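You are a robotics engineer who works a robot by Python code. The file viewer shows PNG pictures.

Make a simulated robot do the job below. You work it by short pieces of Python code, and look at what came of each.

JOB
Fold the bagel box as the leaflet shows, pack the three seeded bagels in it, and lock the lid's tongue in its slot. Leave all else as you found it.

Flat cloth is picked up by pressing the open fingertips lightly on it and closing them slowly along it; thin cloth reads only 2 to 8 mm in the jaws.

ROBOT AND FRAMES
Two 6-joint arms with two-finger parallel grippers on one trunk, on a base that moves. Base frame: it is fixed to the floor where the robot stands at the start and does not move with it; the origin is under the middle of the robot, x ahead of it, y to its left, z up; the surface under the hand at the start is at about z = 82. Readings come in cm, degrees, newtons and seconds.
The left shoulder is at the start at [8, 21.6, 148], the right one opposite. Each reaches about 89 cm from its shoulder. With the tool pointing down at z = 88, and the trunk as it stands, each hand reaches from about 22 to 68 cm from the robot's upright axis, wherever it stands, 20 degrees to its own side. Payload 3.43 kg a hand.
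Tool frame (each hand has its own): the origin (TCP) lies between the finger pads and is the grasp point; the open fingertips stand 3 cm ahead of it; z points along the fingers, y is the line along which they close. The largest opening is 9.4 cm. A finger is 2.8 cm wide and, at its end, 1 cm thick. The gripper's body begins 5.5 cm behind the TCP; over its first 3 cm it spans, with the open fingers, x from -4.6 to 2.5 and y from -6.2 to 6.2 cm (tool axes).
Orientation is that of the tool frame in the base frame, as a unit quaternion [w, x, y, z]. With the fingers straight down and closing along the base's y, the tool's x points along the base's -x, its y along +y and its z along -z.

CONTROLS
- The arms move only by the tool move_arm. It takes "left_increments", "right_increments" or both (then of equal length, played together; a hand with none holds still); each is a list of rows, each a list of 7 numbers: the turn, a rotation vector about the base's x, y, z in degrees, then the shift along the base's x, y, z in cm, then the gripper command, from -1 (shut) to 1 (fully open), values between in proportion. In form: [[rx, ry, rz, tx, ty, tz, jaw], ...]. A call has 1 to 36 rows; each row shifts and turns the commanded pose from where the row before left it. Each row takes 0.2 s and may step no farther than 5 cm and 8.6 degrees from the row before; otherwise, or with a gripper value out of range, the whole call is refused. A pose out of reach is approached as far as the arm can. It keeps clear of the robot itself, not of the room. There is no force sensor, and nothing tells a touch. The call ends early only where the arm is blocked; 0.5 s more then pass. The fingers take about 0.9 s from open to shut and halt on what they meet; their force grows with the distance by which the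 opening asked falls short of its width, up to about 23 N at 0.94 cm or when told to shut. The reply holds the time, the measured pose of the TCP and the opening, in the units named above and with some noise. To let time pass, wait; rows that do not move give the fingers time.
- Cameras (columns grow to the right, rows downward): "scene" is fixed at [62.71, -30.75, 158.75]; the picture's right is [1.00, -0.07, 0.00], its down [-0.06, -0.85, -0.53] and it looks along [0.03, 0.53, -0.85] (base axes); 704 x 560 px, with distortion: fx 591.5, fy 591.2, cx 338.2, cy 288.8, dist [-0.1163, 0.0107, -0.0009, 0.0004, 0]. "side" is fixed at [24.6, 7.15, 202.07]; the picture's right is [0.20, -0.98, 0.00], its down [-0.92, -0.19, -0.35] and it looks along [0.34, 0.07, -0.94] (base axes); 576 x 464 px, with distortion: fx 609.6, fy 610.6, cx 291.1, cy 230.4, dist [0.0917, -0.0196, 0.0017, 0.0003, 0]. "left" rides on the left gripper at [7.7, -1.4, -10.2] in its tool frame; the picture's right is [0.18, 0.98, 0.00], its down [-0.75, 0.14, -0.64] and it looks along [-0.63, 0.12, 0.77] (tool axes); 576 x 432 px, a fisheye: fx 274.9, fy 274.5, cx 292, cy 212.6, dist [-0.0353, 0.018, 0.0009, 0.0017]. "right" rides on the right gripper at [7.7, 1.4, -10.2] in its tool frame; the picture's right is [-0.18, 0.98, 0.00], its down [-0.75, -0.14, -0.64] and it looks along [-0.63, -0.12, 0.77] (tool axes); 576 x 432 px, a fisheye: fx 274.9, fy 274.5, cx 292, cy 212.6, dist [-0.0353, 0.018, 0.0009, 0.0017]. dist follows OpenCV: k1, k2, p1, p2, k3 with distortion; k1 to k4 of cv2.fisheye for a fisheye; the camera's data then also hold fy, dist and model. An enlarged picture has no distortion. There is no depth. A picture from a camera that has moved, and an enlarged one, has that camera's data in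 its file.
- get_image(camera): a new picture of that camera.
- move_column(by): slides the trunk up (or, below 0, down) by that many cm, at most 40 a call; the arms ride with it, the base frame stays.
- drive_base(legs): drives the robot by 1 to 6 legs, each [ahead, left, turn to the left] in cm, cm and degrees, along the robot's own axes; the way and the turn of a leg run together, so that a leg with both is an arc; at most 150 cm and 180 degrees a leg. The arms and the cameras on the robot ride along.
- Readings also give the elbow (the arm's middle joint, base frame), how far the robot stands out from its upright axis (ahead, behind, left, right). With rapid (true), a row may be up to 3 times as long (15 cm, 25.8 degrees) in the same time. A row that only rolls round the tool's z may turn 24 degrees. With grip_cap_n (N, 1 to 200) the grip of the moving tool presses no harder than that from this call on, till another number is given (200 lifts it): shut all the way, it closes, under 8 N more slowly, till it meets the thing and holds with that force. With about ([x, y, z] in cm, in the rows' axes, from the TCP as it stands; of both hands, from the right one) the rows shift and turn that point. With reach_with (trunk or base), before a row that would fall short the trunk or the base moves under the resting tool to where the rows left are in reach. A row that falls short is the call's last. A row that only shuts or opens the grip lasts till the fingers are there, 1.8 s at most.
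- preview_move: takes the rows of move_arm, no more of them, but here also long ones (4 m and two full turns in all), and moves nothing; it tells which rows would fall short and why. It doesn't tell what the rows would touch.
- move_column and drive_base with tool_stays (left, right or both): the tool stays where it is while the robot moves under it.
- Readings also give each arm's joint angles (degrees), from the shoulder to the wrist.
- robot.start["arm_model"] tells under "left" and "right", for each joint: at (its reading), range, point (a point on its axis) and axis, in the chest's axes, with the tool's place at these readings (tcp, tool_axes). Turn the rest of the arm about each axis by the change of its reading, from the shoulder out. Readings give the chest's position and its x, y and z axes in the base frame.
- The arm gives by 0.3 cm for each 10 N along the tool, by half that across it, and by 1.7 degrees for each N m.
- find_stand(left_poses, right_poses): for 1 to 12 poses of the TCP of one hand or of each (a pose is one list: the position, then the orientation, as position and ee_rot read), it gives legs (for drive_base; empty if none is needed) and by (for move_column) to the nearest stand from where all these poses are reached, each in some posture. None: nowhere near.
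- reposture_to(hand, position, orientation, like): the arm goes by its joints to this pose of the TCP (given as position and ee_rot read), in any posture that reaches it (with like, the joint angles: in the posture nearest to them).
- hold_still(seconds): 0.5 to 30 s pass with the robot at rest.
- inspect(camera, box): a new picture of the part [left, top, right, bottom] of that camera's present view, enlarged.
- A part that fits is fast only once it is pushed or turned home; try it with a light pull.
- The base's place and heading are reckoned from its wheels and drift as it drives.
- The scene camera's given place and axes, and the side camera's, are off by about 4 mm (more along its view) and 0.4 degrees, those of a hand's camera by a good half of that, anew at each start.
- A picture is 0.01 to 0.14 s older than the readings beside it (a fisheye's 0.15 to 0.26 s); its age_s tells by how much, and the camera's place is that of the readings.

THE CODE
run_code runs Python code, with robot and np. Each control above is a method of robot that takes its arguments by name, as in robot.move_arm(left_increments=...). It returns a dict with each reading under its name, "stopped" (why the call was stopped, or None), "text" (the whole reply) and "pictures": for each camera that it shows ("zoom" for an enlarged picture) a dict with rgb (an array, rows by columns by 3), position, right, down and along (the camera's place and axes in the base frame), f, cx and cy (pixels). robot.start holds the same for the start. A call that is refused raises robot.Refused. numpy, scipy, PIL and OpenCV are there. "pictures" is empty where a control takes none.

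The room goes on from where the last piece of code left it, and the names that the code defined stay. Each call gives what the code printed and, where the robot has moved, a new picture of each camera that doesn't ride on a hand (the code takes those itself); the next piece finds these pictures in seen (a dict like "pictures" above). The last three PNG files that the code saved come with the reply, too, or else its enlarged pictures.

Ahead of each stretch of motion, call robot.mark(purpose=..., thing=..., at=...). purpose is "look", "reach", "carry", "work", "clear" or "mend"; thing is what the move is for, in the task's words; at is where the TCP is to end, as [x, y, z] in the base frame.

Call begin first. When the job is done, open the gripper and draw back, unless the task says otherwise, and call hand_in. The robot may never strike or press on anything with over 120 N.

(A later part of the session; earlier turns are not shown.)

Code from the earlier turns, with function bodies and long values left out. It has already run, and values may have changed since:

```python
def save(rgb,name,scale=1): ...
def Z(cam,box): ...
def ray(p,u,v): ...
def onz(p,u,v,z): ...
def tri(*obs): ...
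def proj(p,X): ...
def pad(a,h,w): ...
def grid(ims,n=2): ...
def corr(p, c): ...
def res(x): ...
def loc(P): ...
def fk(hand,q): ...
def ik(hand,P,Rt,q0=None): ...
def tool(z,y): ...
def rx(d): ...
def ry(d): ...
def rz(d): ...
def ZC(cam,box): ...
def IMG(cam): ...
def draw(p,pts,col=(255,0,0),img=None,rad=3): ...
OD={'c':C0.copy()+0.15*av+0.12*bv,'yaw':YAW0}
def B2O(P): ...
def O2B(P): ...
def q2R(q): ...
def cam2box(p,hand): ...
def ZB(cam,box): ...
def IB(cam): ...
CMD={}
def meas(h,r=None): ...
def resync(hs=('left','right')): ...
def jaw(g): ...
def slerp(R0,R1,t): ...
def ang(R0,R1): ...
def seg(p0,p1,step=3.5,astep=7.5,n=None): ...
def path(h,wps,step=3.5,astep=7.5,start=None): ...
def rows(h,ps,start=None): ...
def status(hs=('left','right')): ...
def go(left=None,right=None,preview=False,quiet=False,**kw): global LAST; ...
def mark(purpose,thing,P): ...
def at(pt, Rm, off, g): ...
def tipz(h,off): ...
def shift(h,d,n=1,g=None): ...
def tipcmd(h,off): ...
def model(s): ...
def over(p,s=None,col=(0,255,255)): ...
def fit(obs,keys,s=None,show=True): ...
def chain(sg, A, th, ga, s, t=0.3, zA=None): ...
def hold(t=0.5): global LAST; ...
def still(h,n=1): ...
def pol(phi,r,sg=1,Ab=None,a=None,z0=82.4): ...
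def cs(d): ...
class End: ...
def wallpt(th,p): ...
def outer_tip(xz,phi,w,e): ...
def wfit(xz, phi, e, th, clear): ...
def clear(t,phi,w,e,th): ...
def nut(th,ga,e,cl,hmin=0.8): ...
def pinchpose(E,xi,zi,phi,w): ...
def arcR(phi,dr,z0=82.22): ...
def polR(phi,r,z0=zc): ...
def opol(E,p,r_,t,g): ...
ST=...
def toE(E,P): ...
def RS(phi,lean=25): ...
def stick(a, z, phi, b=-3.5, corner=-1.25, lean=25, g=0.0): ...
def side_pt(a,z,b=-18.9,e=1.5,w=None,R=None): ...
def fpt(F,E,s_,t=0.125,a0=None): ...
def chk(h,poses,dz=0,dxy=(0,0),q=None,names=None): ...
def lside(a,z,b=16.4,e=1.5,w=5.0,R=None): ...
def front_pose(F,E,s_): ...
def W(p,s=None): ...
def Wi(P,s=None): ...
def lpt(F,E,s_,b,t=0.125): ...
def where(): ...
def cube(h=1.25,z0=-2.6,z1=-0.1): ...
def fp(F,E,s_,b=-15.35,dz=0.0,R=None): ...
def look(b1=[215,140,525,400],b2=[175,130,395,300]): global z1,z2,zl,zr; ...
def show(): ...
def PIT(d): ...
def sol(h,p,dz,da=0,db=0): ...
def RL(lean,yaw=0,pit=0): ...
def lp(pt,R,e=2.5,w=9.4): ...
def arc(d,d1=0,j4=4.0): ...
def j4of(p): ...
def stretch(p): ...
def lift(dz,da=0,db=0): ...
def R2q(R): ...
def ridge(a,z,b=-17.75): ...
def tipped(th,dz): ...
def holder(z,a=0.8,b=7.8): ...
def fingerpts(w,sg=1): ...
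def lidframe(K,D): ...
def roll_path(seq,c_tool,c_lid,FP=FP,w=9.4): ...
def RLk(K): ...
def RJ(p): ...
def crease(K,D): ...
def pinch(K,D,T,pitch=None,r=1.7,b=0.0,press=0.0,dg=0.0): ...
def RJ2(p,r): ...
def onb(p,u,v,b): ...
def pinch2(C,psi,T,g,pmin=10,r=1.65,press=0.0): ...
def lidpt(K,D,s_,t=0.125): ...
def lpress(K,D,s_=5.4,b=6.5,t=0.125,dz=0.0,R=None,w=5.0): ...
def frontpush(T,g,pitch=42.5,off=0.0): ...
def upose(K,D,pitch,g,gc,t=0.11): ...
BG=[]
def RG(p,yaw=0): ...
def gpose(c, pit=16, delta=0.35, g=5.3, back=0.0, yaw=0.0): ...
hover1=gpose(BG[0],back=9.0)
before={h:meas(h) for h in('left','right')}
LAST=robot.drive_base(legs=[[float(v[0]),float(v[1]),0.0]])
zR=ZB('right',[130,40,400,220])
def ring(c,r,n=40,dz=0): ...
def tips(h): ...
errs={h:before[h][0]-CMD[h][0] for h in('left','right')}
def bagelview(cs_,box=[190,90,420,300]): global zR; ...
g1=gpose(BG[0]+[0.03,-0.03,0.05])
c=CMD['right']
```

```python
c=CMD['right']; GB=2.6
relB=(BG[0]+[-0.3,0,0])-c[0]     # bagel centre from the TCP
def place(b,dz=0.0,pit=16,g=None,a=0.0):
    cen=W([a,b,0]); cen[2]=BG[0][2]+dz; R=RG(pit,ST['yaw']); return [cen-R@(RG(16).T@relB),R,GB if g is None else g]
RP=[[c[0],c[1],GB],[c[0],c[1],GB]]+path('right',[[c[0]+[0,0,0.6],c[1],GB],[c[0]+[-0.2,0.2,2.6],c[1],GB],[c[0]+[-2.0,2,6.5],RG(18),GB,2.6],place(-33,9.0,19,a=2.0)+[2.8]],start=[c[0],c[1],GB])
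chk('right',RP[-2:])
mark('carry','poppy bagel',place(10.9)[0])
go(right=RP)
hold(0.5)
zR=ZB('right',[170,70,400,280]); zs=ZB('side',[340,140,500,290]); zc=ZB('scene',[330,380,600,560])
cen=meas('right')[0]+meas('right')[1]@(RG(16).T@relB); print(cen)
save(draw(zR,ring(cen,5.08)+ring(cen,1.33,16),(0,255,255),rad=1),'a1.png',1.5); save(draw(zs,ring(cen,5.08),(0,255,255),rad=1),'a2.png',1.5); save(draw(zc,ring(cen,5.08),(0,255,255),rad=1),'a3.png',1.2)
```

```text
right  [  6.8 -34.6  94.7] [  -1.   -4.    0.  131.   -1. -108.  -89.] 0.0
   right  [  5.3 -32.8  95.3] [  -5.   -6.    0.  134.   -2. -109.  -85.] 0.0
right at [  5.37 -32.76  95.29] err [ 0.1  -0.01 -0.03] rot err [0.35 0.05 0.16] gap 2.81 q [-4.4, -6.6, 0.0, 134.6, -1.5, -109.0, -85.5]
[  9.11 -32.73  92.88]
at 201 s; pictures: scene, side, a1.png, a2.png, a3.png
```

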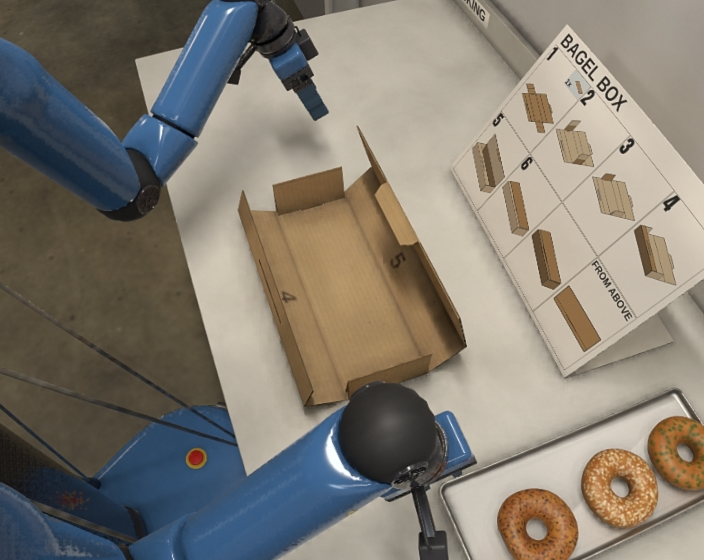

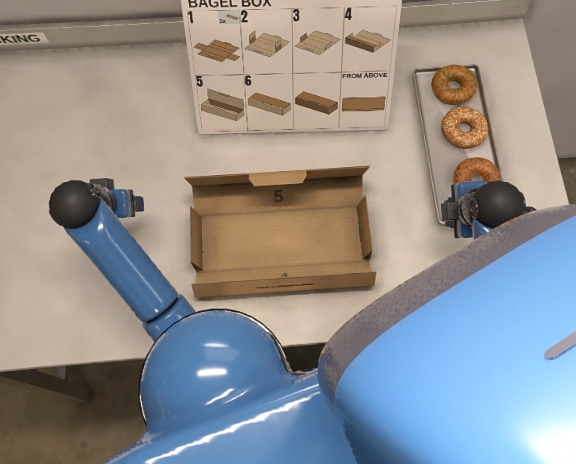

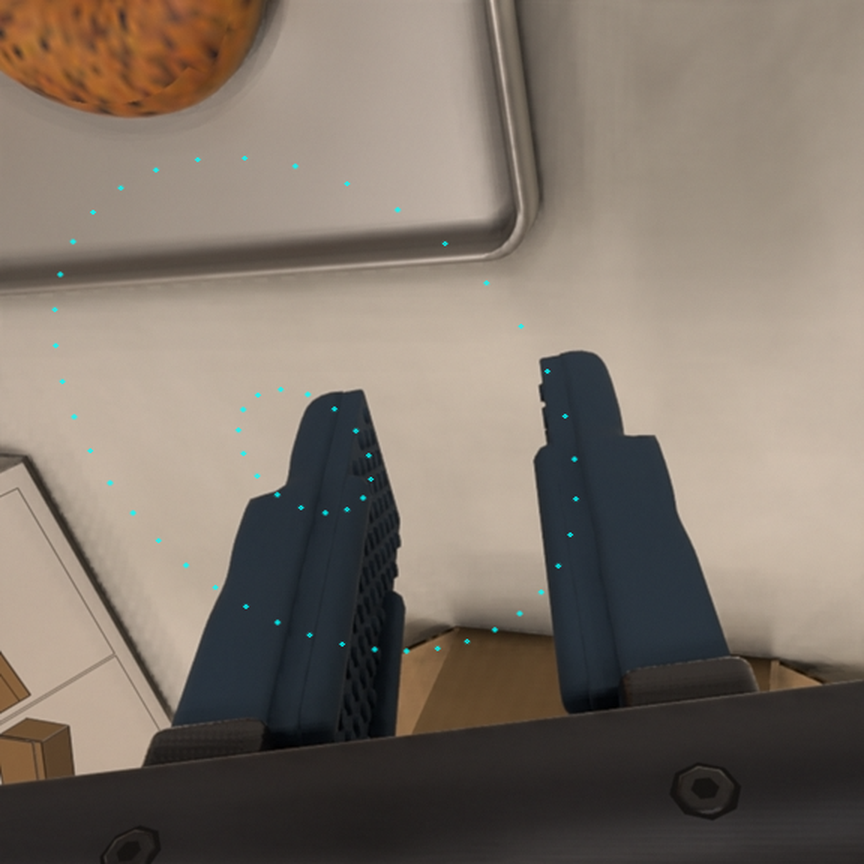

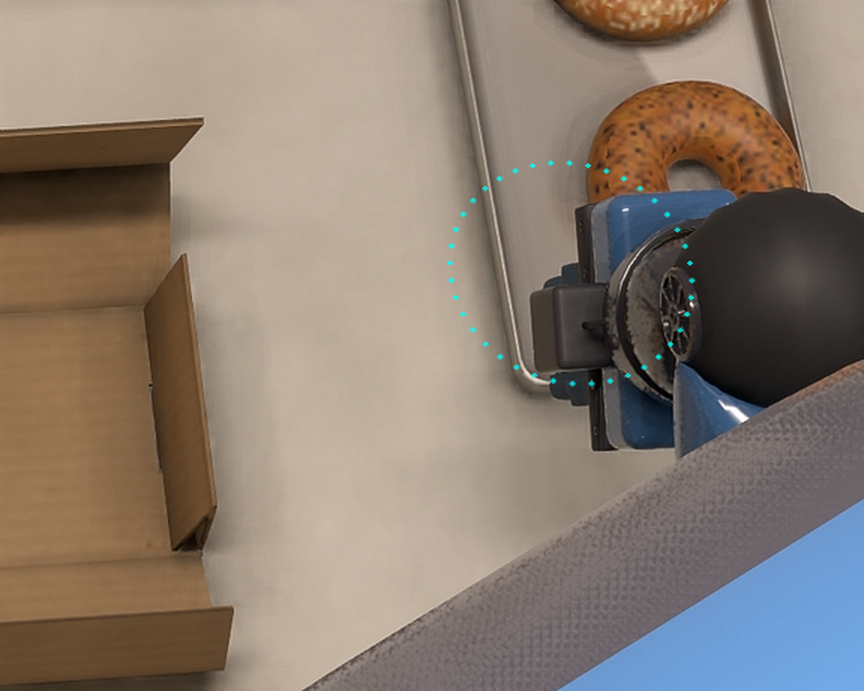

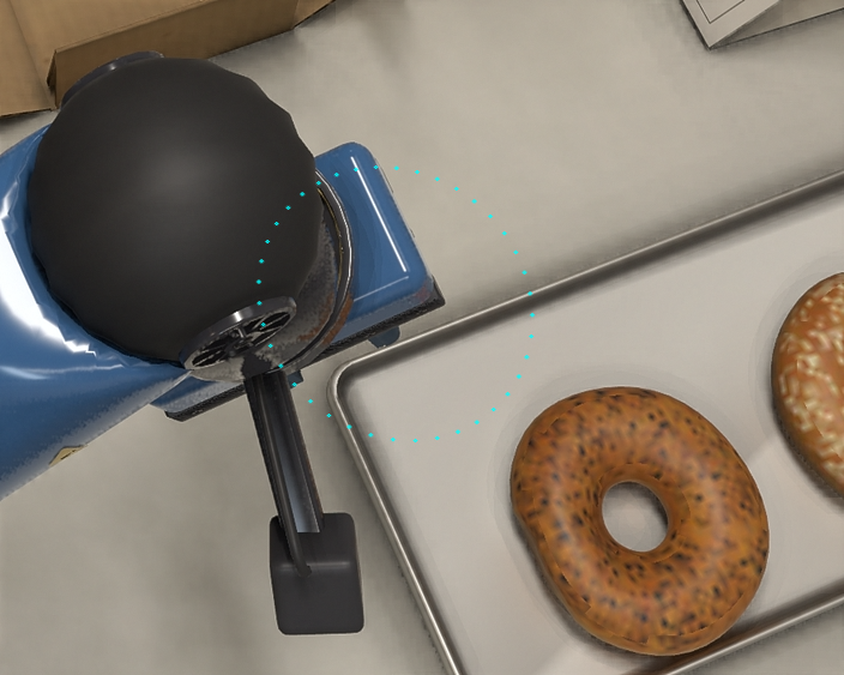

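```python
ims=[ZB('scene',[485,478,595,560])]
hold(3.0); ims.append(ZB('scene',[485,478,595,560]))
save(grid([i['rgb'] for i in ims]),'a1.png'); status(['right']); print(LAST['text'][:600])
zr=IB('right'); save(zr['rgb'],'a2.png',1.5)
```

```text
right at [  5.45 -32.69  95.23] err [ 0.18  0.06 -0.09] rot err [0.35 0.05 0.16] gap 2.56 q [-4.3, -6.6, 0.0, 134.5, -1.5, -109.0, -85.5]
time: 204.4
left_position: [62.3, 48.24, 94.4]
left_ee_rot: [0.194, -0.131, 0.972, -0.006]
left_finger_gap: 6.04
left_joint angles: [35.9, 12.8, 0.0, 108.7, 16.7, -105.0, -30.4]
left_elbow: [36.63, 24.62, 100.01]
right_position: [73.54, -14.51, 95.23]
right_ee_rot: [-0.133, 0.786, -0.596, 0.097]
right_finger_gap: 2.56
right_joint angles: [-4.3, -6.6, 0.0, 134.5, -1.5, -109.0, -85.5]
right_elbow: [41.63, -26.41, 98.04]
trunk travel left (down, up): [-67.6, 16.4]
robot x, y, heading: [28.1, -7.99, 16.7]
stands out: [51.2, 39.5, 50.8, 38.1]
chest position: [28.12, -7.77, 134.31]
chest axes: [[0.9
at 204 s; pictures: scene, side, a1.png, a2.png
```

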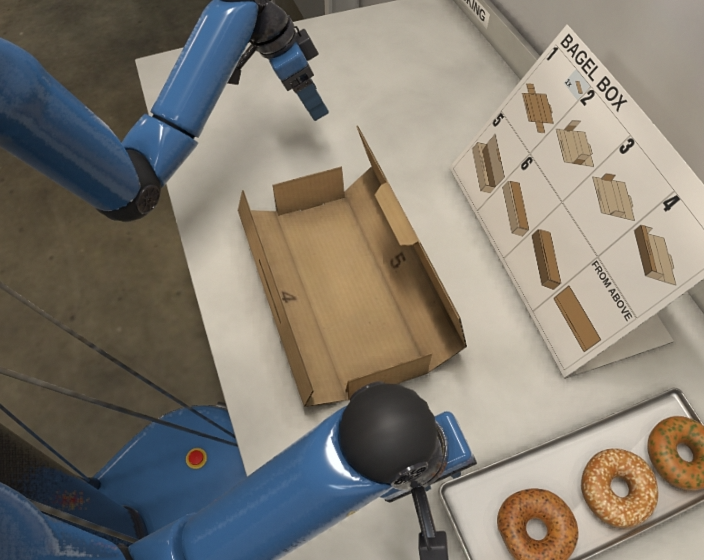

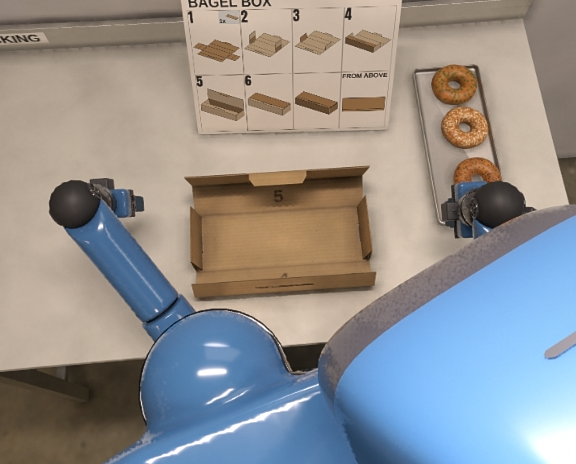

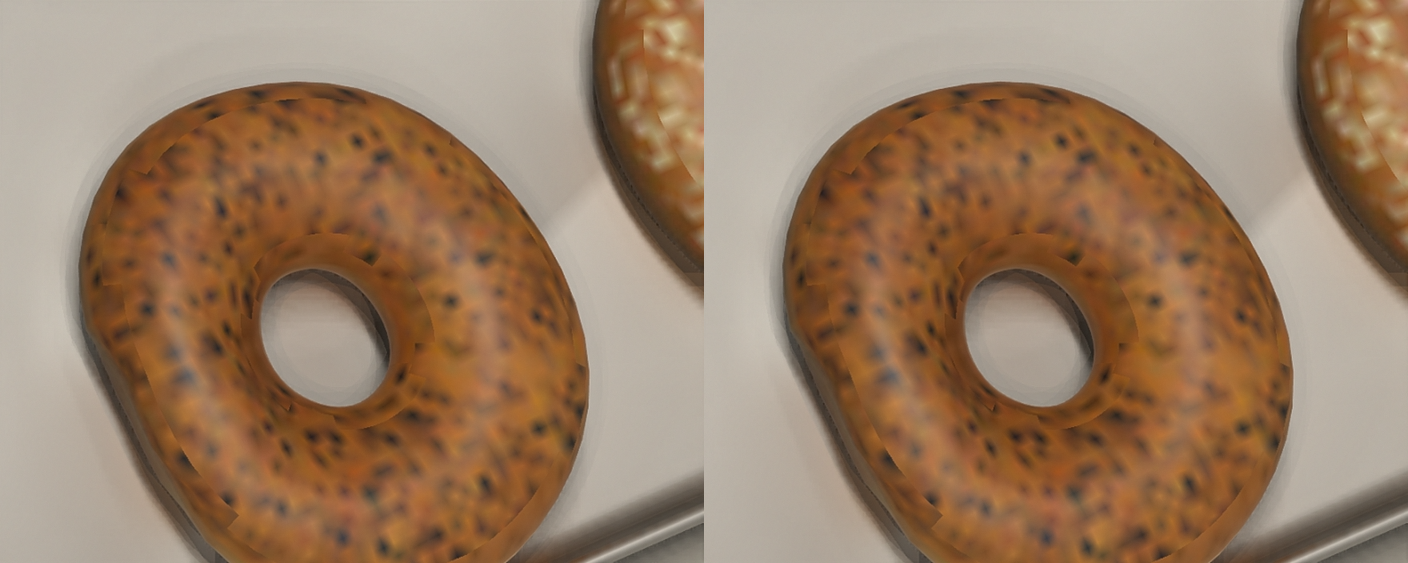

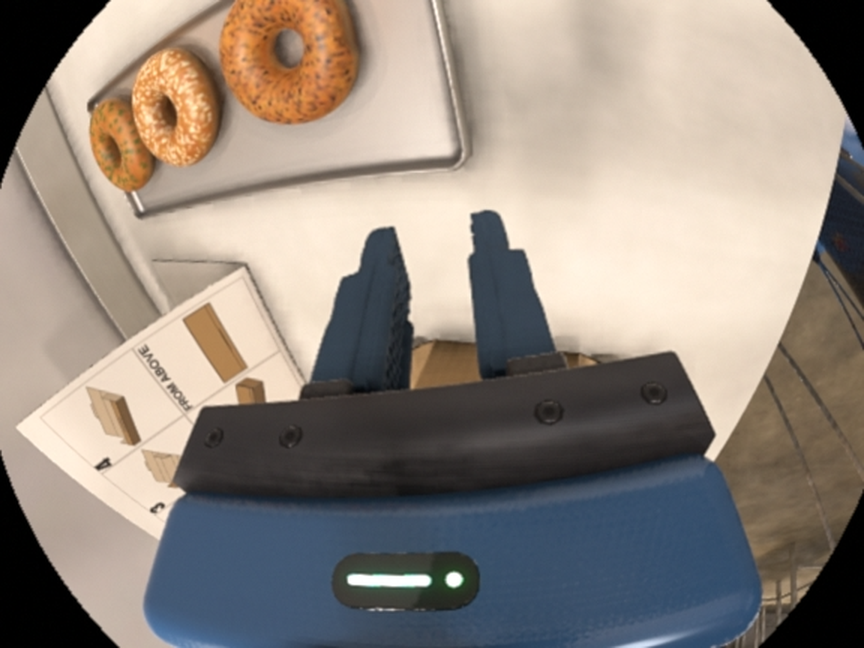

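```python
zc=ims[1]; zb=ZB('side',[440,140,520,200])
X=onz(zc,325,338,83.91); print(X, BG[0])
Xr,r=tri((zc,325,338),(zr,289/1.5,47/1.5)); print(Xr,r)
BG[0]=np.array([X[0]+0.05,X[1],83.91])
c=CMD['right']; g1=gpose(BG[0]+[0,0,0.1])
P=path('right',[[np.array([9.3,-39.5,93.6]),RG(17),5.3,3.2],gpose(BG[0],back=3.6)+[2.6],gpose(BG[0],back=1.6)+[2],g1+[0.8]])
for p in P: p[2]=5.3
mark('mend','poppy bagel',g1[0])
go(right=P,grip_cap_n=200)
hold(0.5); status(['right']); bagelview(BG[:1],[170,70,400,280])
```

```text
[ 16.8  -42.13  83.91] [ 17.33 -42.19  83.91]
[ 17.14 -42.09  82.95] [0.0, 0.0]
right at [ 12.96 -42.05  86.65] err [0.05 0.08 0.09] rot err [ 0.11 -0.44  0.18] gap 5.26 q [11.8, 1.9, 0.0, 109.2, 3.3, -94.9, -100.6]
right at [ 13.   -42.05  86.62] err [0.08 0.08 0.06] rot err [ 0.11 -0.44  0.18] gap 5.26 q [11.8, 1.9, 0.0, 109.1, 3.3, -94.8, -100.6]
at 207 s; pictures: scene, side, a1.png
```

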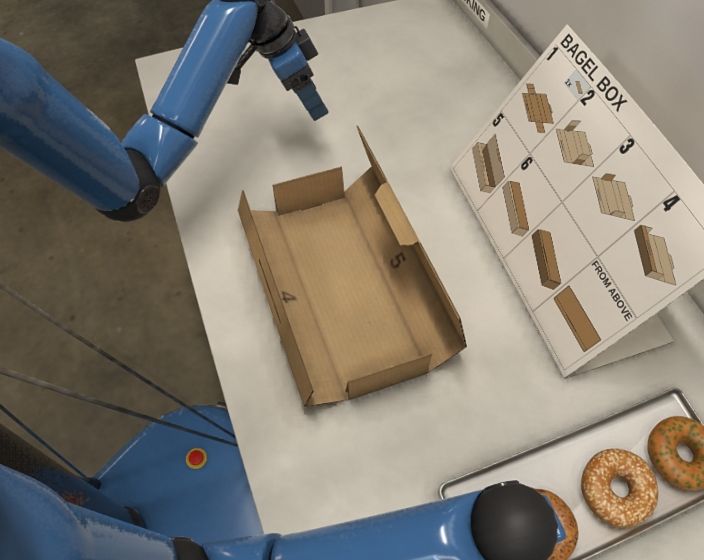

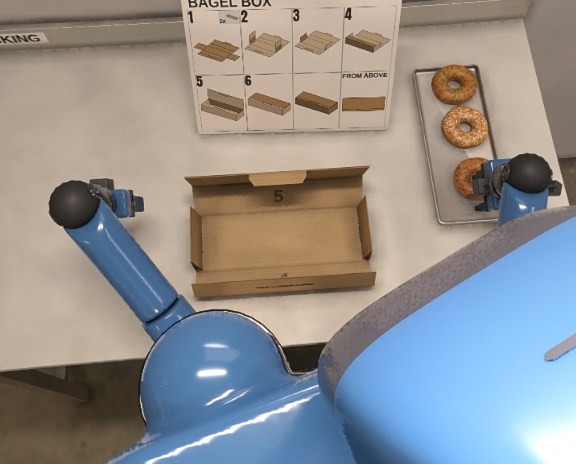

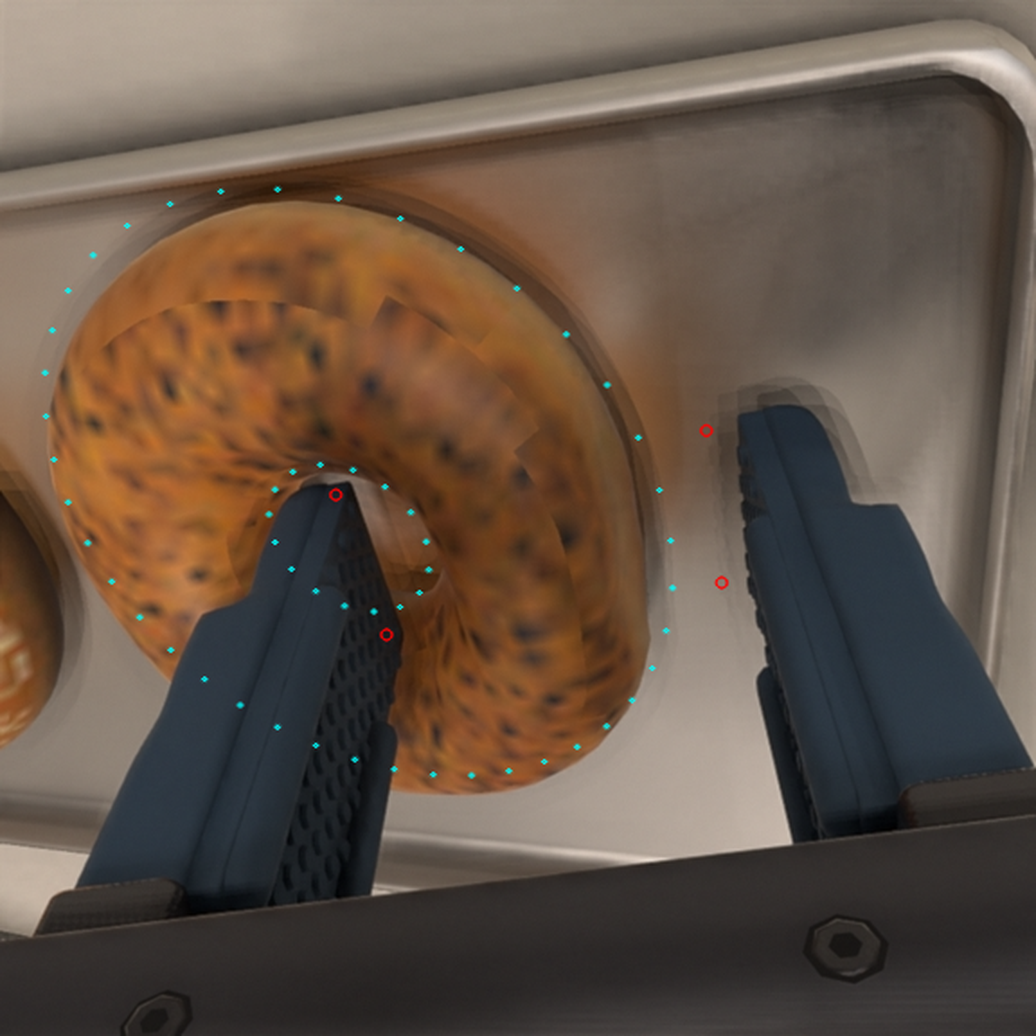

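```python
c=CMD['right']
go(right=[[c[0],c[1],0.0]],grip_cap_n=5)
for i in range(4):
    g0=LAST['right_finger_gap']; hold(0.5); print(LAST['time'],LAST['right_finger_gap'])
    if abs(LAST['right_finger_gap']-g0)<0.05: break
status(['right']); bagelview(BG[:1],[170,70,400,280])
```

```text
right at [ 13.06 -42.01  86.74] err [0.15 0.12 0.18] rot err [ 0.37 -0.97  0.15] gap 2.92 q [12.0, 1.8, 0.0, 109.3, 3.7, -94.6, -100.8]
214.5 2.92
right at [ 13.05 -41.99  86.74] err [0.14 0.14 0.18] rot err [ 0.37 -0.97  0.15] gap 2.92 q [12.0, 1.8, 0.0, 109.3, 3.7, -94.6, -100.8]
at 215 s; pictures: scene, side, a1.png
```

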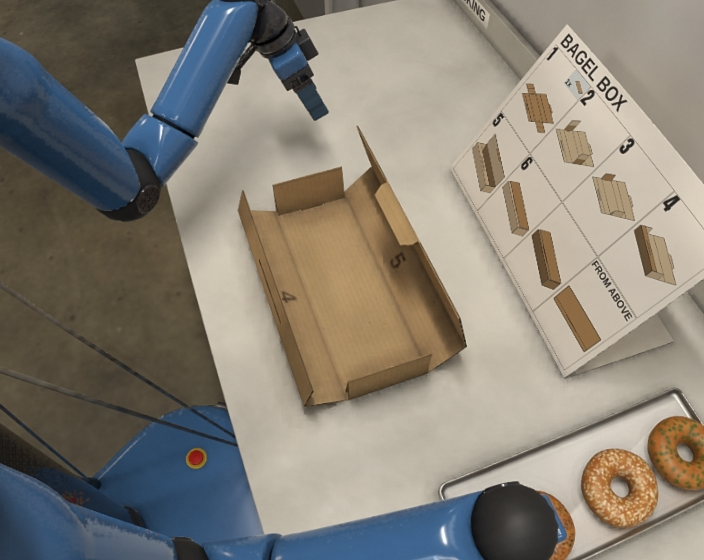

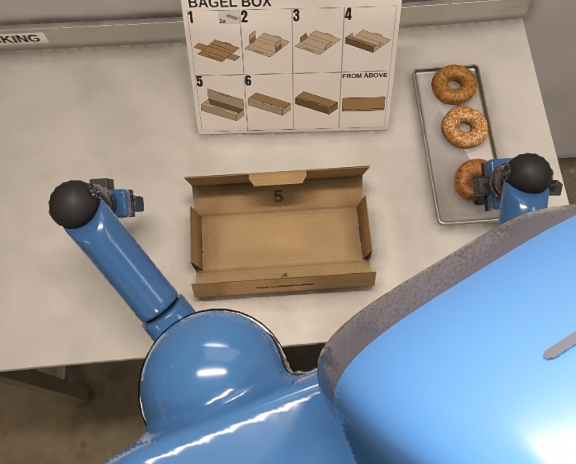

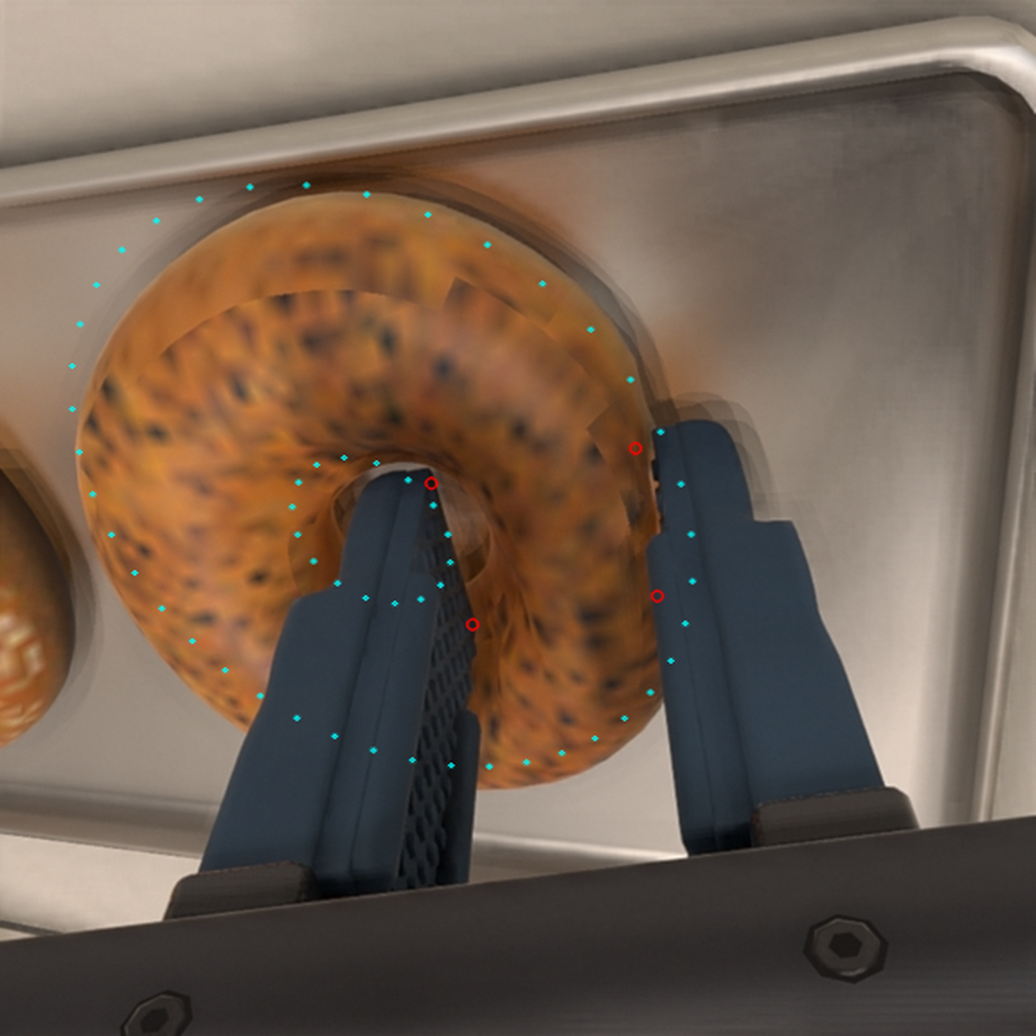

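```python
c=CMD['right']; relB=(BG[0]+[-0.45,0,0])-c[0]; GB=0.0
RP=path('right',[[c[0]+[0,0,0.5],c[1],0.0,0.5],[c[0]+[0,0.1,2.0],c[1],0.0,0.8]])
mark('carry','poppy bagel',place(10.9)[0])
go(right=RP)
hold(0.5)
def heldview(box=[170,70,400,280]):
    global zR
    zR=ZB('right',box); cen=meas('right')[0]+meas('right')[1]@(RG(16).T@relB); print('centre',cen)
    save(draw(zR,ring(cen,5.08)+ring(cen,1.33,16),(0,255,255),rad=1),'a1.png',1.6); return cen
cen=heldview(); zs=ZB('side',[430,130,530,215]); save(draw(zs,ring(cen,5.08),(0,255,255),rad=1),'a2.png',1.4)
```

```text
right at [ 12.98 -41.9   88.49] err [ 0.07  0.13 -0.07] rot err [ 0.53 -0.   -0.01] gap 2.97 q [11.8, 2.9, 0.0, 111.5, 3.6, -98.7, -100.3]
centre [ 16.48 -41.87  85.79]
at 217 s; pictures: scene, side, a1.png, a2.png
```

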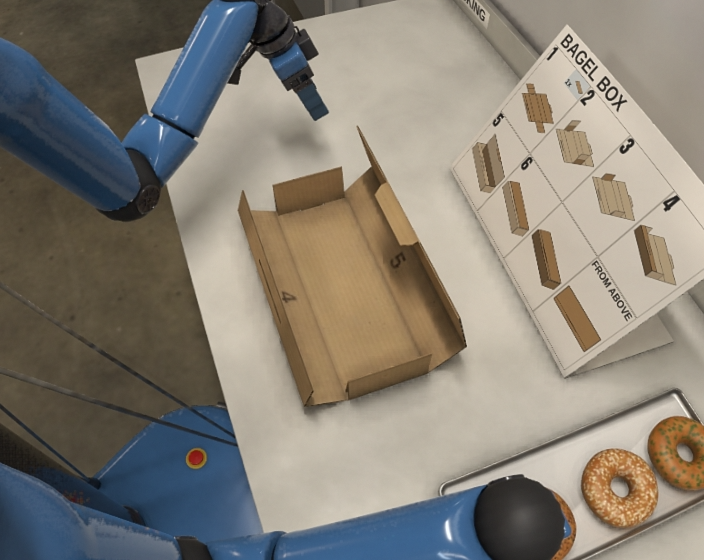

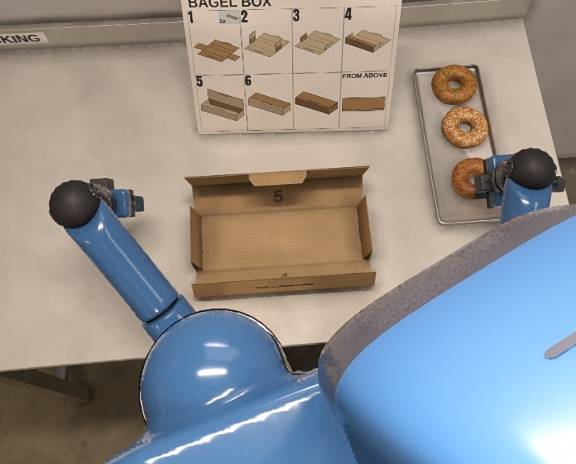

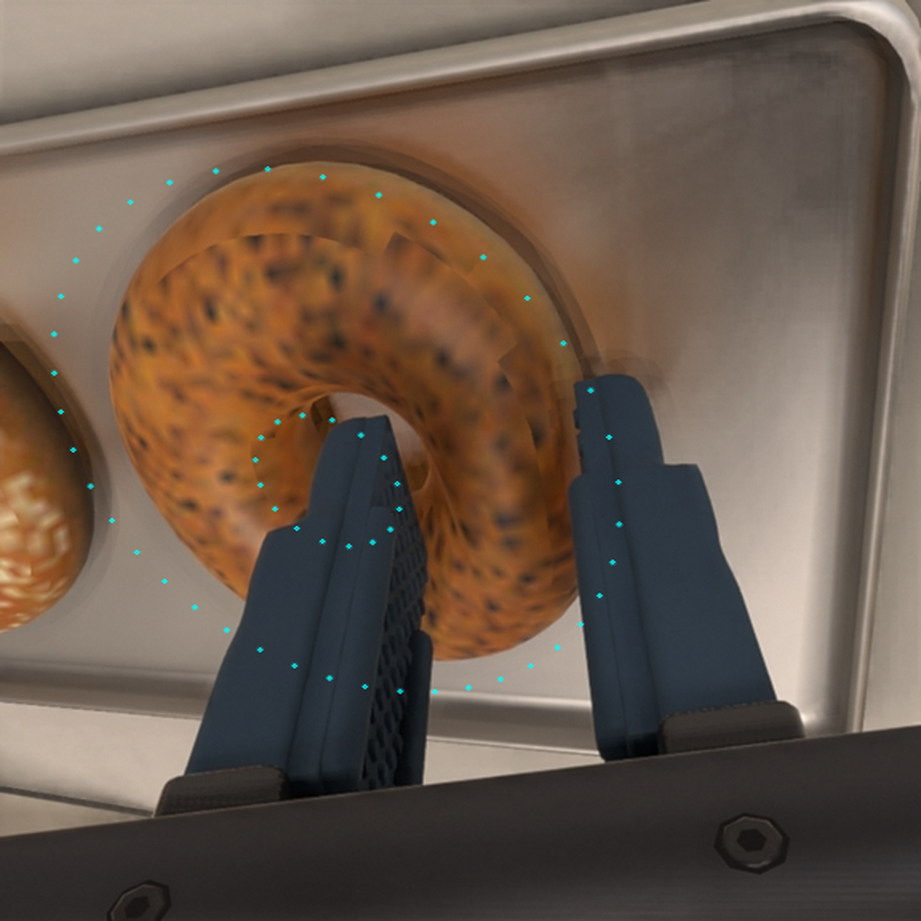

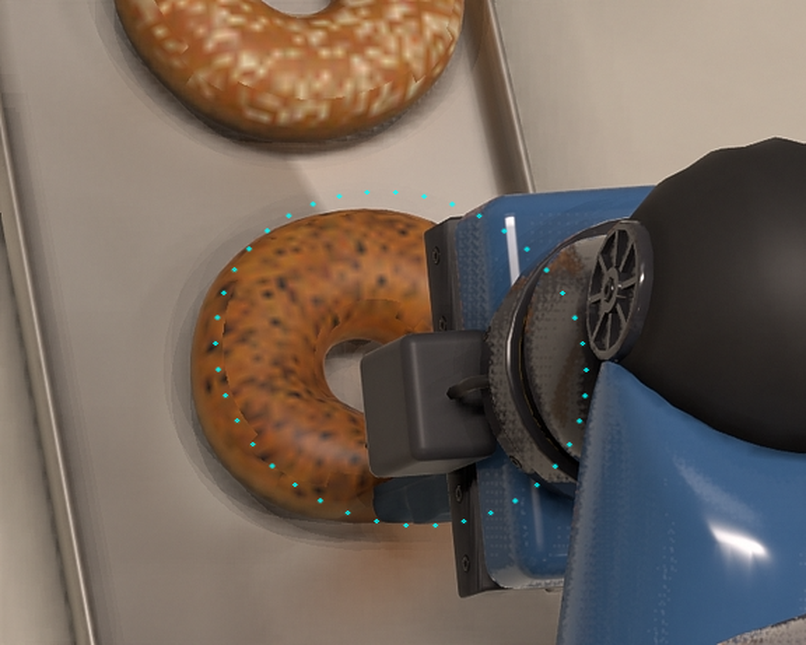

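```python
zR=ZB('right',[200,110,380,270]); zc=ZB('scene',[520,480,620,560]); zs=ZB('side',[440,145,510,205])
Pr,Rr=meas('right'); g=LAST['right_finger_gap']/2
im=draw(zR,tips('right')); im=draw(zR,ring([16.4,-42.1,83.91],1.35,16)+ring([16.4,-42.1,83.91],5.05),(0,255,255),im,rad=1); save(im,'a1.png',1.7)
save(draw(zs,ring([16.4,-42.1,83.91],1.35,16)+ring([16.4,-42.1,83.91],5.05),(0,255,255),rad=1),'a2.png',1.5)
save(draw(zc,ring([16.4,-42.1,83.91],1.35,16)+ring([16.4,-42.1,83.91],5.05),(0,255,255),rad=1),'a3.png',1.2)
print(np.array(tips('right')))
```

```text
[[ 14.91 -40.62  85.88]
 [ 12.72 -40.61  85.25]
 [ 14.91 -43.12  85.86]
 [ 12.72 -43.11  85.23]]
at 217 s; pictures: a1.png, a2.png, a3.png
```

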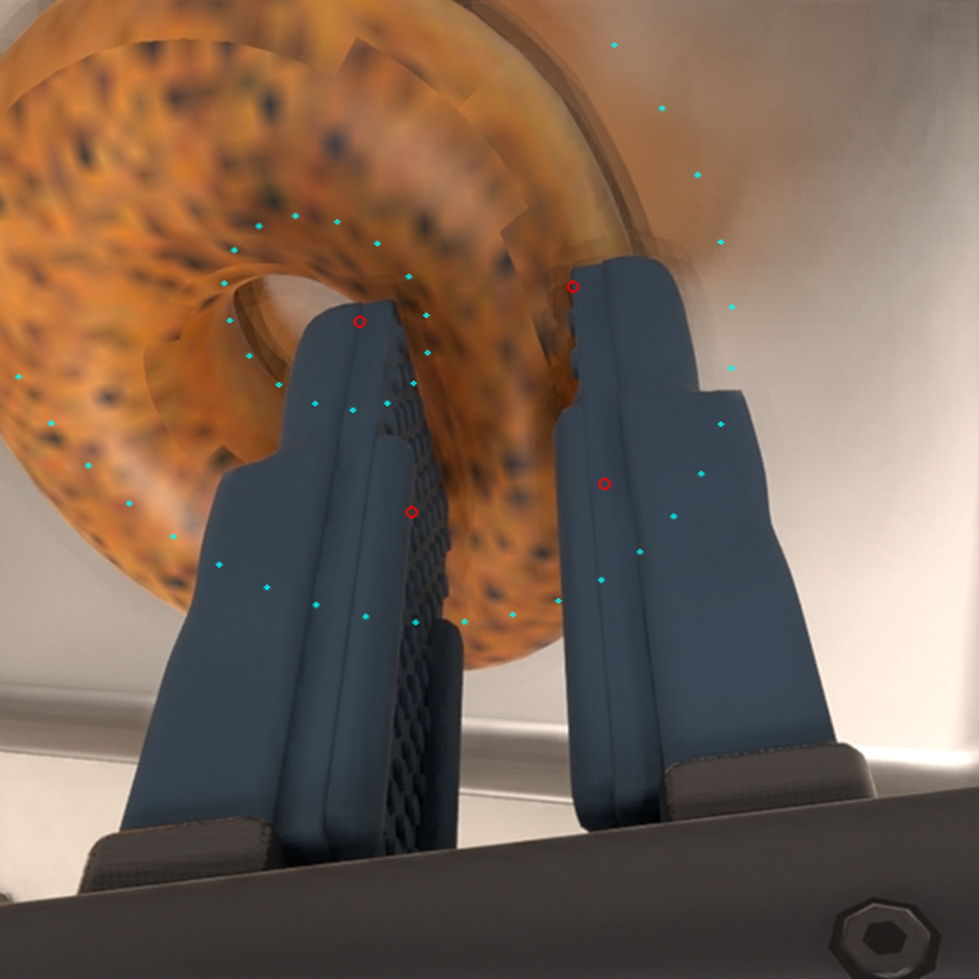

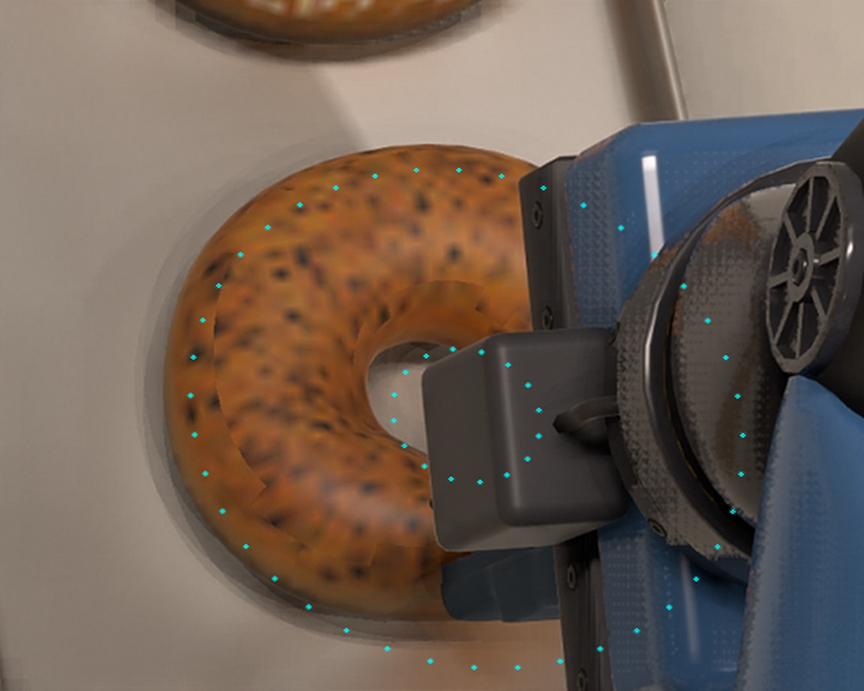

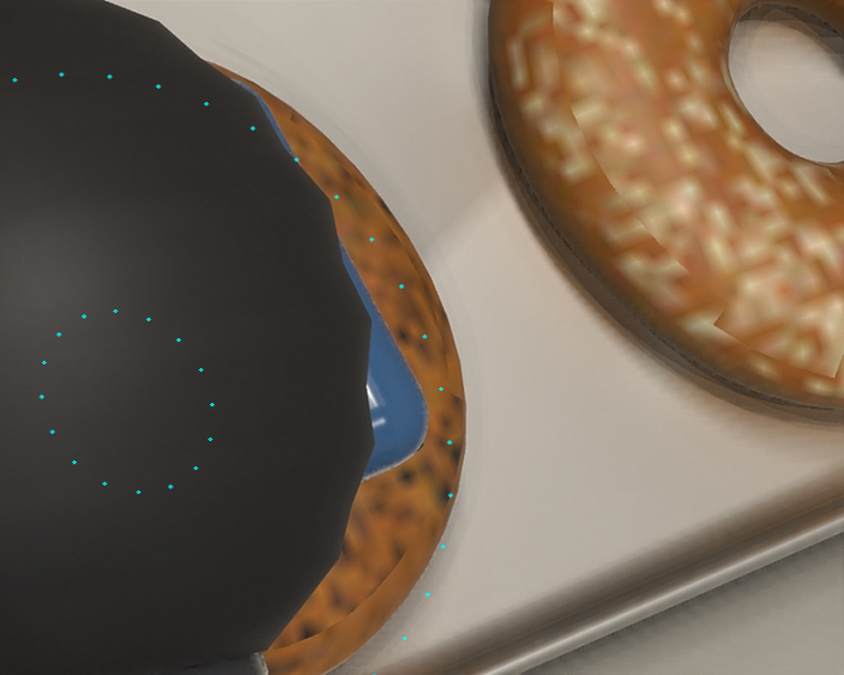

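```python
BG[0]=np.array([16.75,-41.7,83.9])
s1=IB('scene'); s2=IB('side'); r1=IB('right')
save(s1['rgb'],'a1.png',1.3); save(s2['rgb'],'a2.png',1.4); save(draw(r1,tips('right')+ring(BG[0],5.08)+ring(BG[0],1.33,12),rad=1),'a3.png',1.6)
status()
```

```text
left at [12.05 30.69 94.43] err [ 0.13 -0.15  0.  ] rot err [ 0.14 -0.07 -0.15] gap 6.04 q [35.9, 12.8, 0.0, 108.7, 16.7, -105.0, -30.4]
right at [ 12.99 -41.89  88.44] err [ 0.08  0.14 -0.12] rot err [ 0.53 -0.   -0.01] gap 2.28 q [11.8, 2.9, 0.0, 111.4, 3.6, -98.7, -100.3]
at 217 s; pictures: a1.png, a2.png, a3.png
```

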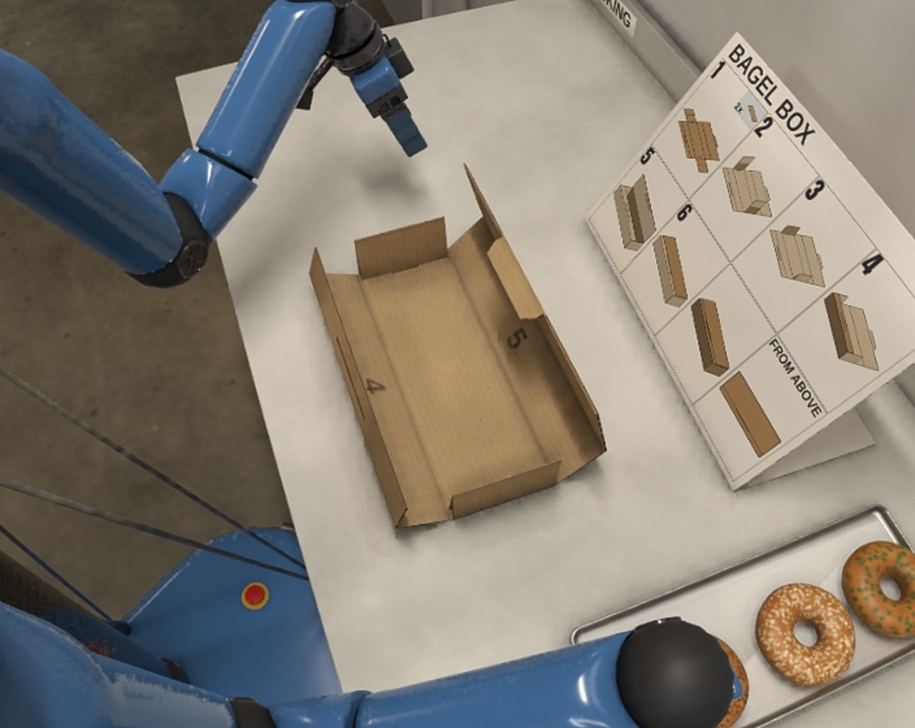

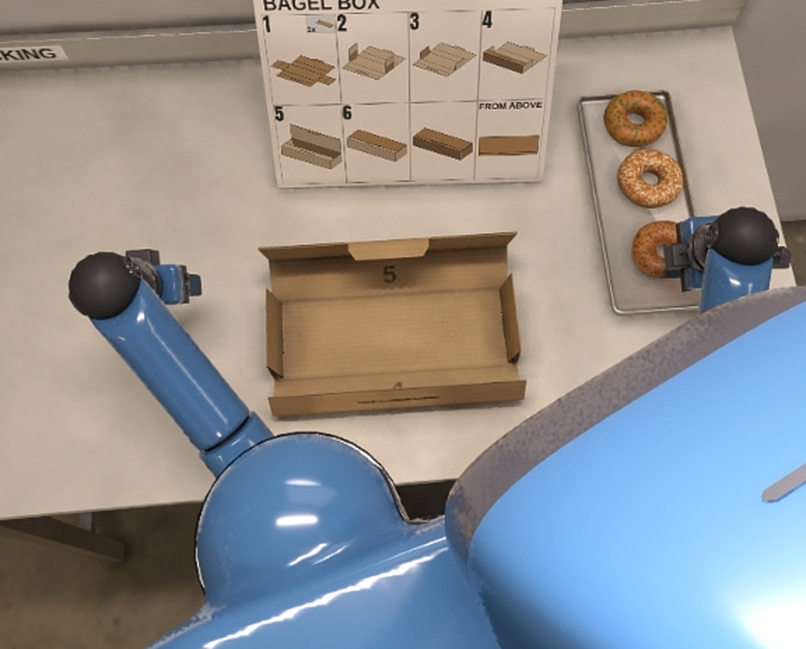

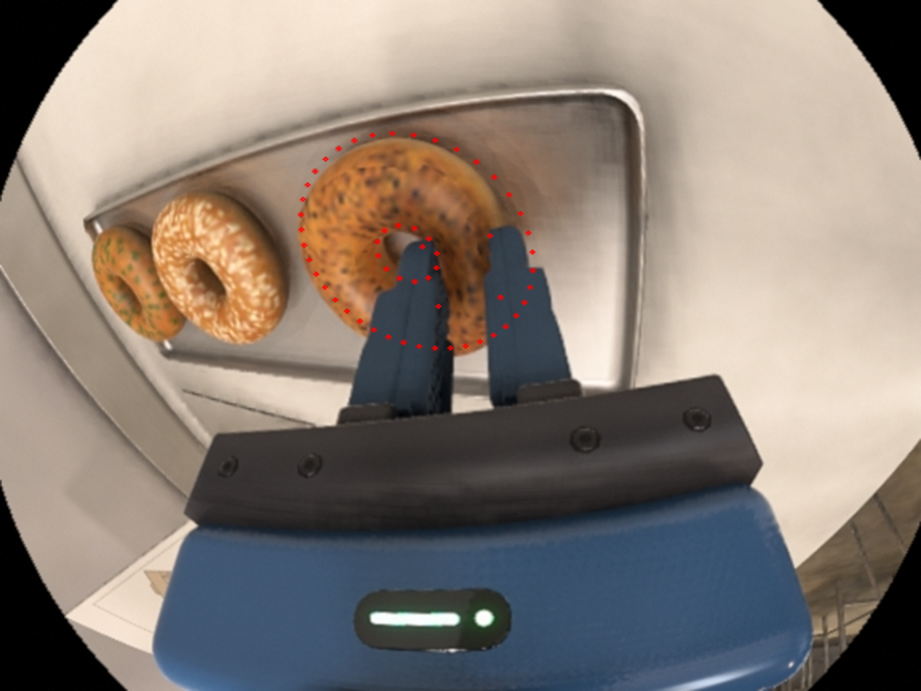

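```python
for dz in (-4,0,5,10):
  print('dz',dz)
  for pit in (0,4,8,12):
    out=[]
    for nm,P in (('g0',BG[0]+[-3,0,2.3]),('g1',BG[1]+[-3,0,2.3]),('g2',BG[2]+[-3,0,2.3]),('hi0',BG[0]+[-3,0,11]),('hi2',BG[2]+[-3,0,8]),('pL',[4.3,11.2,86.2]),('pM',[4.3,0.3,86.2]),('pR',[4.3,-10.6,86.2]),('hR',[4.3,-18,94.5])):
        q,e=sol('right',[P,RG(pit),4],dz); out.append(f"{nm}:J4 {q[3]:.0f} J6 {q[5]:.0f} e{e:.1f}")
    print('  pit',pit,' | '.join(out))
print(LAST['text'])
```

```text
dz -4
  pit 0 g0:J4 102 J6 -115 e0.2 | g1:J4 71 J6 -104 e0.0 | g2:J4 12 J6 -75 e1.0 | hi0:J4 115 J6 -115 e5.1 | hi2:J4 23 J6 -87 e0.0 | pL:J4 65 J6 -102 e0.0 | pM:J4 89 J6 -112 e0.0 | pR:J4 106 J6 -115 e0.5 | hR:J4 126 J6 -115 e5.6
  pit 4 g0:J4 105 J6 -113 e0.0 | g1:J4 75 J6 -102 e0.0 | g2:J4 12 J6 -72 e0.1 | hi0:J4 116 J6 -115 e3.9 | hi2:J4 38 J6 -91 e0.0 | pL:J4 67 J6 -101 e0.0 | pM:J4 91 J6 -110 e0.0 | pR:J4 108 J6 -114 e0.0 | hR:J4 127 J6 -115 e4.5
  pit 8 g0:J4 108 J6 -109 e0.0 | g1:J4 79 J6 -100 e0.0 | g2:J4 34 J6 -79 e0.0 | hi0:J4 118 J6 -115 e2.8 | hi2:J4 47 J6 -91 e0.0 | pL:J4 70 J6 -99 e0.0 | pM:J4 93 J6 -108 e0.0 | pR:J4 110 J6 -111 e0.0 | hR:J4 128 J6 -115 e3.5
  pit 12 g0:J4 110 J6 -105 e0.0 | g1:J4 82 J6 -97 e0.0 | g2:J4 43 J6 -79 e0.0 | hi0:J4 120 J6 -115 e1.6 | hi2:J4 53 J6 -90 e0.0 | pL:J4 72 J6 -98 e0.0 | pM:J4 95 J6 -105 e0.0 | pR:J4 111 J6 -108 e0.0 | hR:J4 130 J6 -115 e2.4
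dz 0
  pit 0 g0:J4 97 J6 -109 e0.0 | g1:J4 65 J6 -98 e0.0 | g2:J4 12 J6 -69 e2.1 | hi0:J4 109 J6 -115 e2.9 | hi2:J4 12 J6 -77 e0.6 | pL:J4 58 J6 -95 e0.0 | pM:J4 84 J6 -105 e0.0 | pR:J4 100 J6 -110 e0.0 | hR:J4 120 J6 -115 e3.4
  pit 4 g0:J4 100 J6 -106 e0.0 | g1:J4 69 J6 -96 e0.0 | g2:J4 12 J6 -67 e1.2 | hi0:J4 111 J6 -115 e1.8 | hi2:J4 26 J6 -81 e0.0 | pL:J4 61 J6 -94 e0.0 | pM:J4 86 J6 -103 e0.0 | pR:J4 102 J6 -107 e0.0 | hR:J4 122 J6 -115 e2.4
  pit 8 g0:J4 102 J6 -102 e0.0 | g1:J4 73 J6 -93 e0.0 | g2:J4 12 J6 -64 e0.3 | hi0:J4 113 J6 -115 e0.6 | hi2:J4 39 J6 -83 e0.0 | pL:J4 63 J6 -92 e0.0 | pM:J4 88 J6 -101 e0.0 | pR:J4 104 J6 -104 e0.0 | hR:J4 123 J6 -115 e1.3
  pit 12 g0:J4 105 J6 -98 e0.0 | g1:J4 77 J6 -90 e0.0 | g2:J4 30 J6 -70 e0.0 | hi0:J4 115 J6 -114 e0.0 | hi2:J4 47 J6 -83 e0.0 | pL:J4 65 J6 -91 e0.0 | pM:J4 90 J6 -99 e0.0 | pR:J4 106 J6 -101 e0.0 | hR:J4 124 J6 -115 e0.3
dz 5
  pit 0 g0:J4 89 J6 -100 e0.0 | g1:J4 54 J6 -88 e0.0 | g2:J4 12 J6 -62 e3.7 | hi0:J4 102 J6 -115 e0.0 | hi2:J4 12 J6 -70 e1.9 | pL:J4 46 J6 -84 e0.0 | pM:J4 76 J6 -96 e0.0 | pR:J4 93 J6 -101 e0.0 | hR:J4 113 J6 -115 e0.6
  pit 4 g0:J4 92 J6 -97 e0.0 | g1:J4 60 J6 -86 e0.0 | g2:J4 12 J6 -60 e2.8 | hi0:J4 105 J6 -112 e0.0 | hi2:J4 12 J6 -68 e1.0 | pL:J4 50 J6 -84 e0.0 | pM:J4 78 J6 -94 e0.0 | pR:J4 95 J6 -98 e0.0 | hR:J4 114 J6 -114 e0.0
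  pit 8 g0:J4 95 J6 -93 e0.0 | g1:J4 64 J6 -84 e0.0 | g2:J4 12 J6 -57 e2.0 | hi0:J4 107 J6 -109 e0.0 | hi2:J4 12 J6 -65 e0.0 | pL:J4 53 J6 -83 e0.0 | pM:J4 80 J6 -92 e0.0 | pR:J4 97 J6 -95 e0.0 | hR:J4 116 J6 -111 e0.0
  pit 12 g0:J4 97 J6 -89 e0.0 | g1:J4 68 J6 -81 e0.0 | g2:J4 12 J6 -54 e1.1 | hi0:J4 110 J6 -105 e0.0 | hi2:J4 33 J6 -72 e0.0 | pL:J4 55 J6 -82 e0.0 | pM:J4 82 J6 -90 e0.0 | pR:J4 98 J6 -92 e0.0 | hR:J4 118 J6 -107 e0.0
dz 10
  pit 0 g0:J4 80 J6 -91 e0.0 | g1:J4 39 J6 -76 e0.0 | g2:J4 12 J6 -55 e5.6 | hi0:J4 95 J6 -107 e0.0 | hi2:J4 12 J6 -63 e3.5 | pL:J4 22 J6 -68 e0.0 | pM:J4 66 J6 -87 e0.0 | pR:J4 84 J6 -92 e0.0 | hR:J4 106 J6 -108 e0.0
  pit 4 g0:J4 83 J6 -88 e0.0 | g1:J4 46 J6 -75 e0.0 | g2:J4 12 J6 -53 e4.8 | hi0:J4 98 J6 -103 e0.0 | hi2:J4 12 J6 -61 e2.6 | pL:J4 31 J6 -70 e0.0 | pM:J4 68 J6 -85 e0.0 | pR:J4 86 J6 -89 e0.0 | hR:J4 108 J6 -105 e0.0
  pit 8 g0:J4 86 J6 -84 e0.0 | g1:J4 52 J6 -74 e0.0 | g2:J4 12 J6 -50 e4.0 | hi0:J4 101 J6 -100 e0.0 | hi2:J4 12 J6 -58 e1.7 | pL:J4 36 J6 -70 e0.0 | pM:J4 70 J6 -83 e0.0 | pR:J4 88 J6 -86 e0.0 | hR:J4 110 J6 -102 e0.0
  pit 12 g0:J4 88 J6 -80 e0.0 | g1:J4 57 J6 -71 e0.0 | g2:J4 12 J6 -47 e3.2 | hi0:J4 103 J6 -96 e0.0 | hi2:J4 12 J6 -55 e0.8 | pL:J4 40 J6 -70 e0.0 | pM:J4 72 J6 -81 e0.0 | pR:J4 90 J6 -83 e0.0 | hR:J4 111 J6 -98 e0.0
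time: 216.7
left_position: [62.31, 48.22, 94.43]
left_ee_rot: [0.194, -0.13, 0.972, -0.006]
left_finger_gap: 6.04
left_joint angles: [35.9, 12.8, 0.0, 108.7, 16.7, -105.0, -30.4]
left_elbow: [36.72, 24.59, 99.85]
right_position: [83.33, -21.26, 88.44]
right_ee_rot: [-0.114, 0.791, -0.596, 0.08]
right_finger_gap: 2.28
right_joint angles: [11.8, 2.9, 0.0, 111.4, 3.6, -98.7, -100.3]
right_elbow: [47.51, -25.82, 98.51]
trunk travel left (down, up): [-67.6, 16.4]
robot x, y, heading: [28.1, -7.99, 16.7]
stands out: [52.0, 39.5, 50.8, 39.3]
chest position: [28.28, -7.71, 134.47]
chest axes: [[0.9583, 0.2859, -0.0002], [-0.2859, 0.9583, 0.0], [0.0002, 0.0001, 1.0]]
at 217 s; pictures: none, as the robot has not moved
```

```python
def gp2(c,pit,g,zt=83.3,back=0.0,yaw=0.0,d=0.42):
    R=RG(pit,yaw); f=rz(yaw)@np.array([1.,0,0]); pt=np.array([c[0],c[1],zt])-d*f
    p=at(pt,R,[0,-g/2,3.0],g); p[0]=p[0]-R[:,2]*back; return p
CMD['right'][2]=2.3
pre=gp2(BG[0],5,4.4,back=2.4); print(pre[0])
mark('mend','poppy bagel',pre[0])
ps=seg(CMD['right'],pre,n=3); 
for p in ps: p[2]=4.4
ps[0][0][2]+=0.25; ps[1][0][2]+=0.2
go(right=ps+[pre],grip_cap_n=200)
hold(0.5)
bagelview([BG[0]])
```

```text
[ 13.67 -41.7   88.49]
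right at [ 13.73 -41.66  88.43] err [ 0.07  0.04 -0.06] rot err [ 0.16 -0.18  0.11] gap 4.38 q [9.9, 9.7, 0.0, 104.2, 1.1, -108.8, -99.1]
at 219 s; pictures: scene, side, a1.png
```

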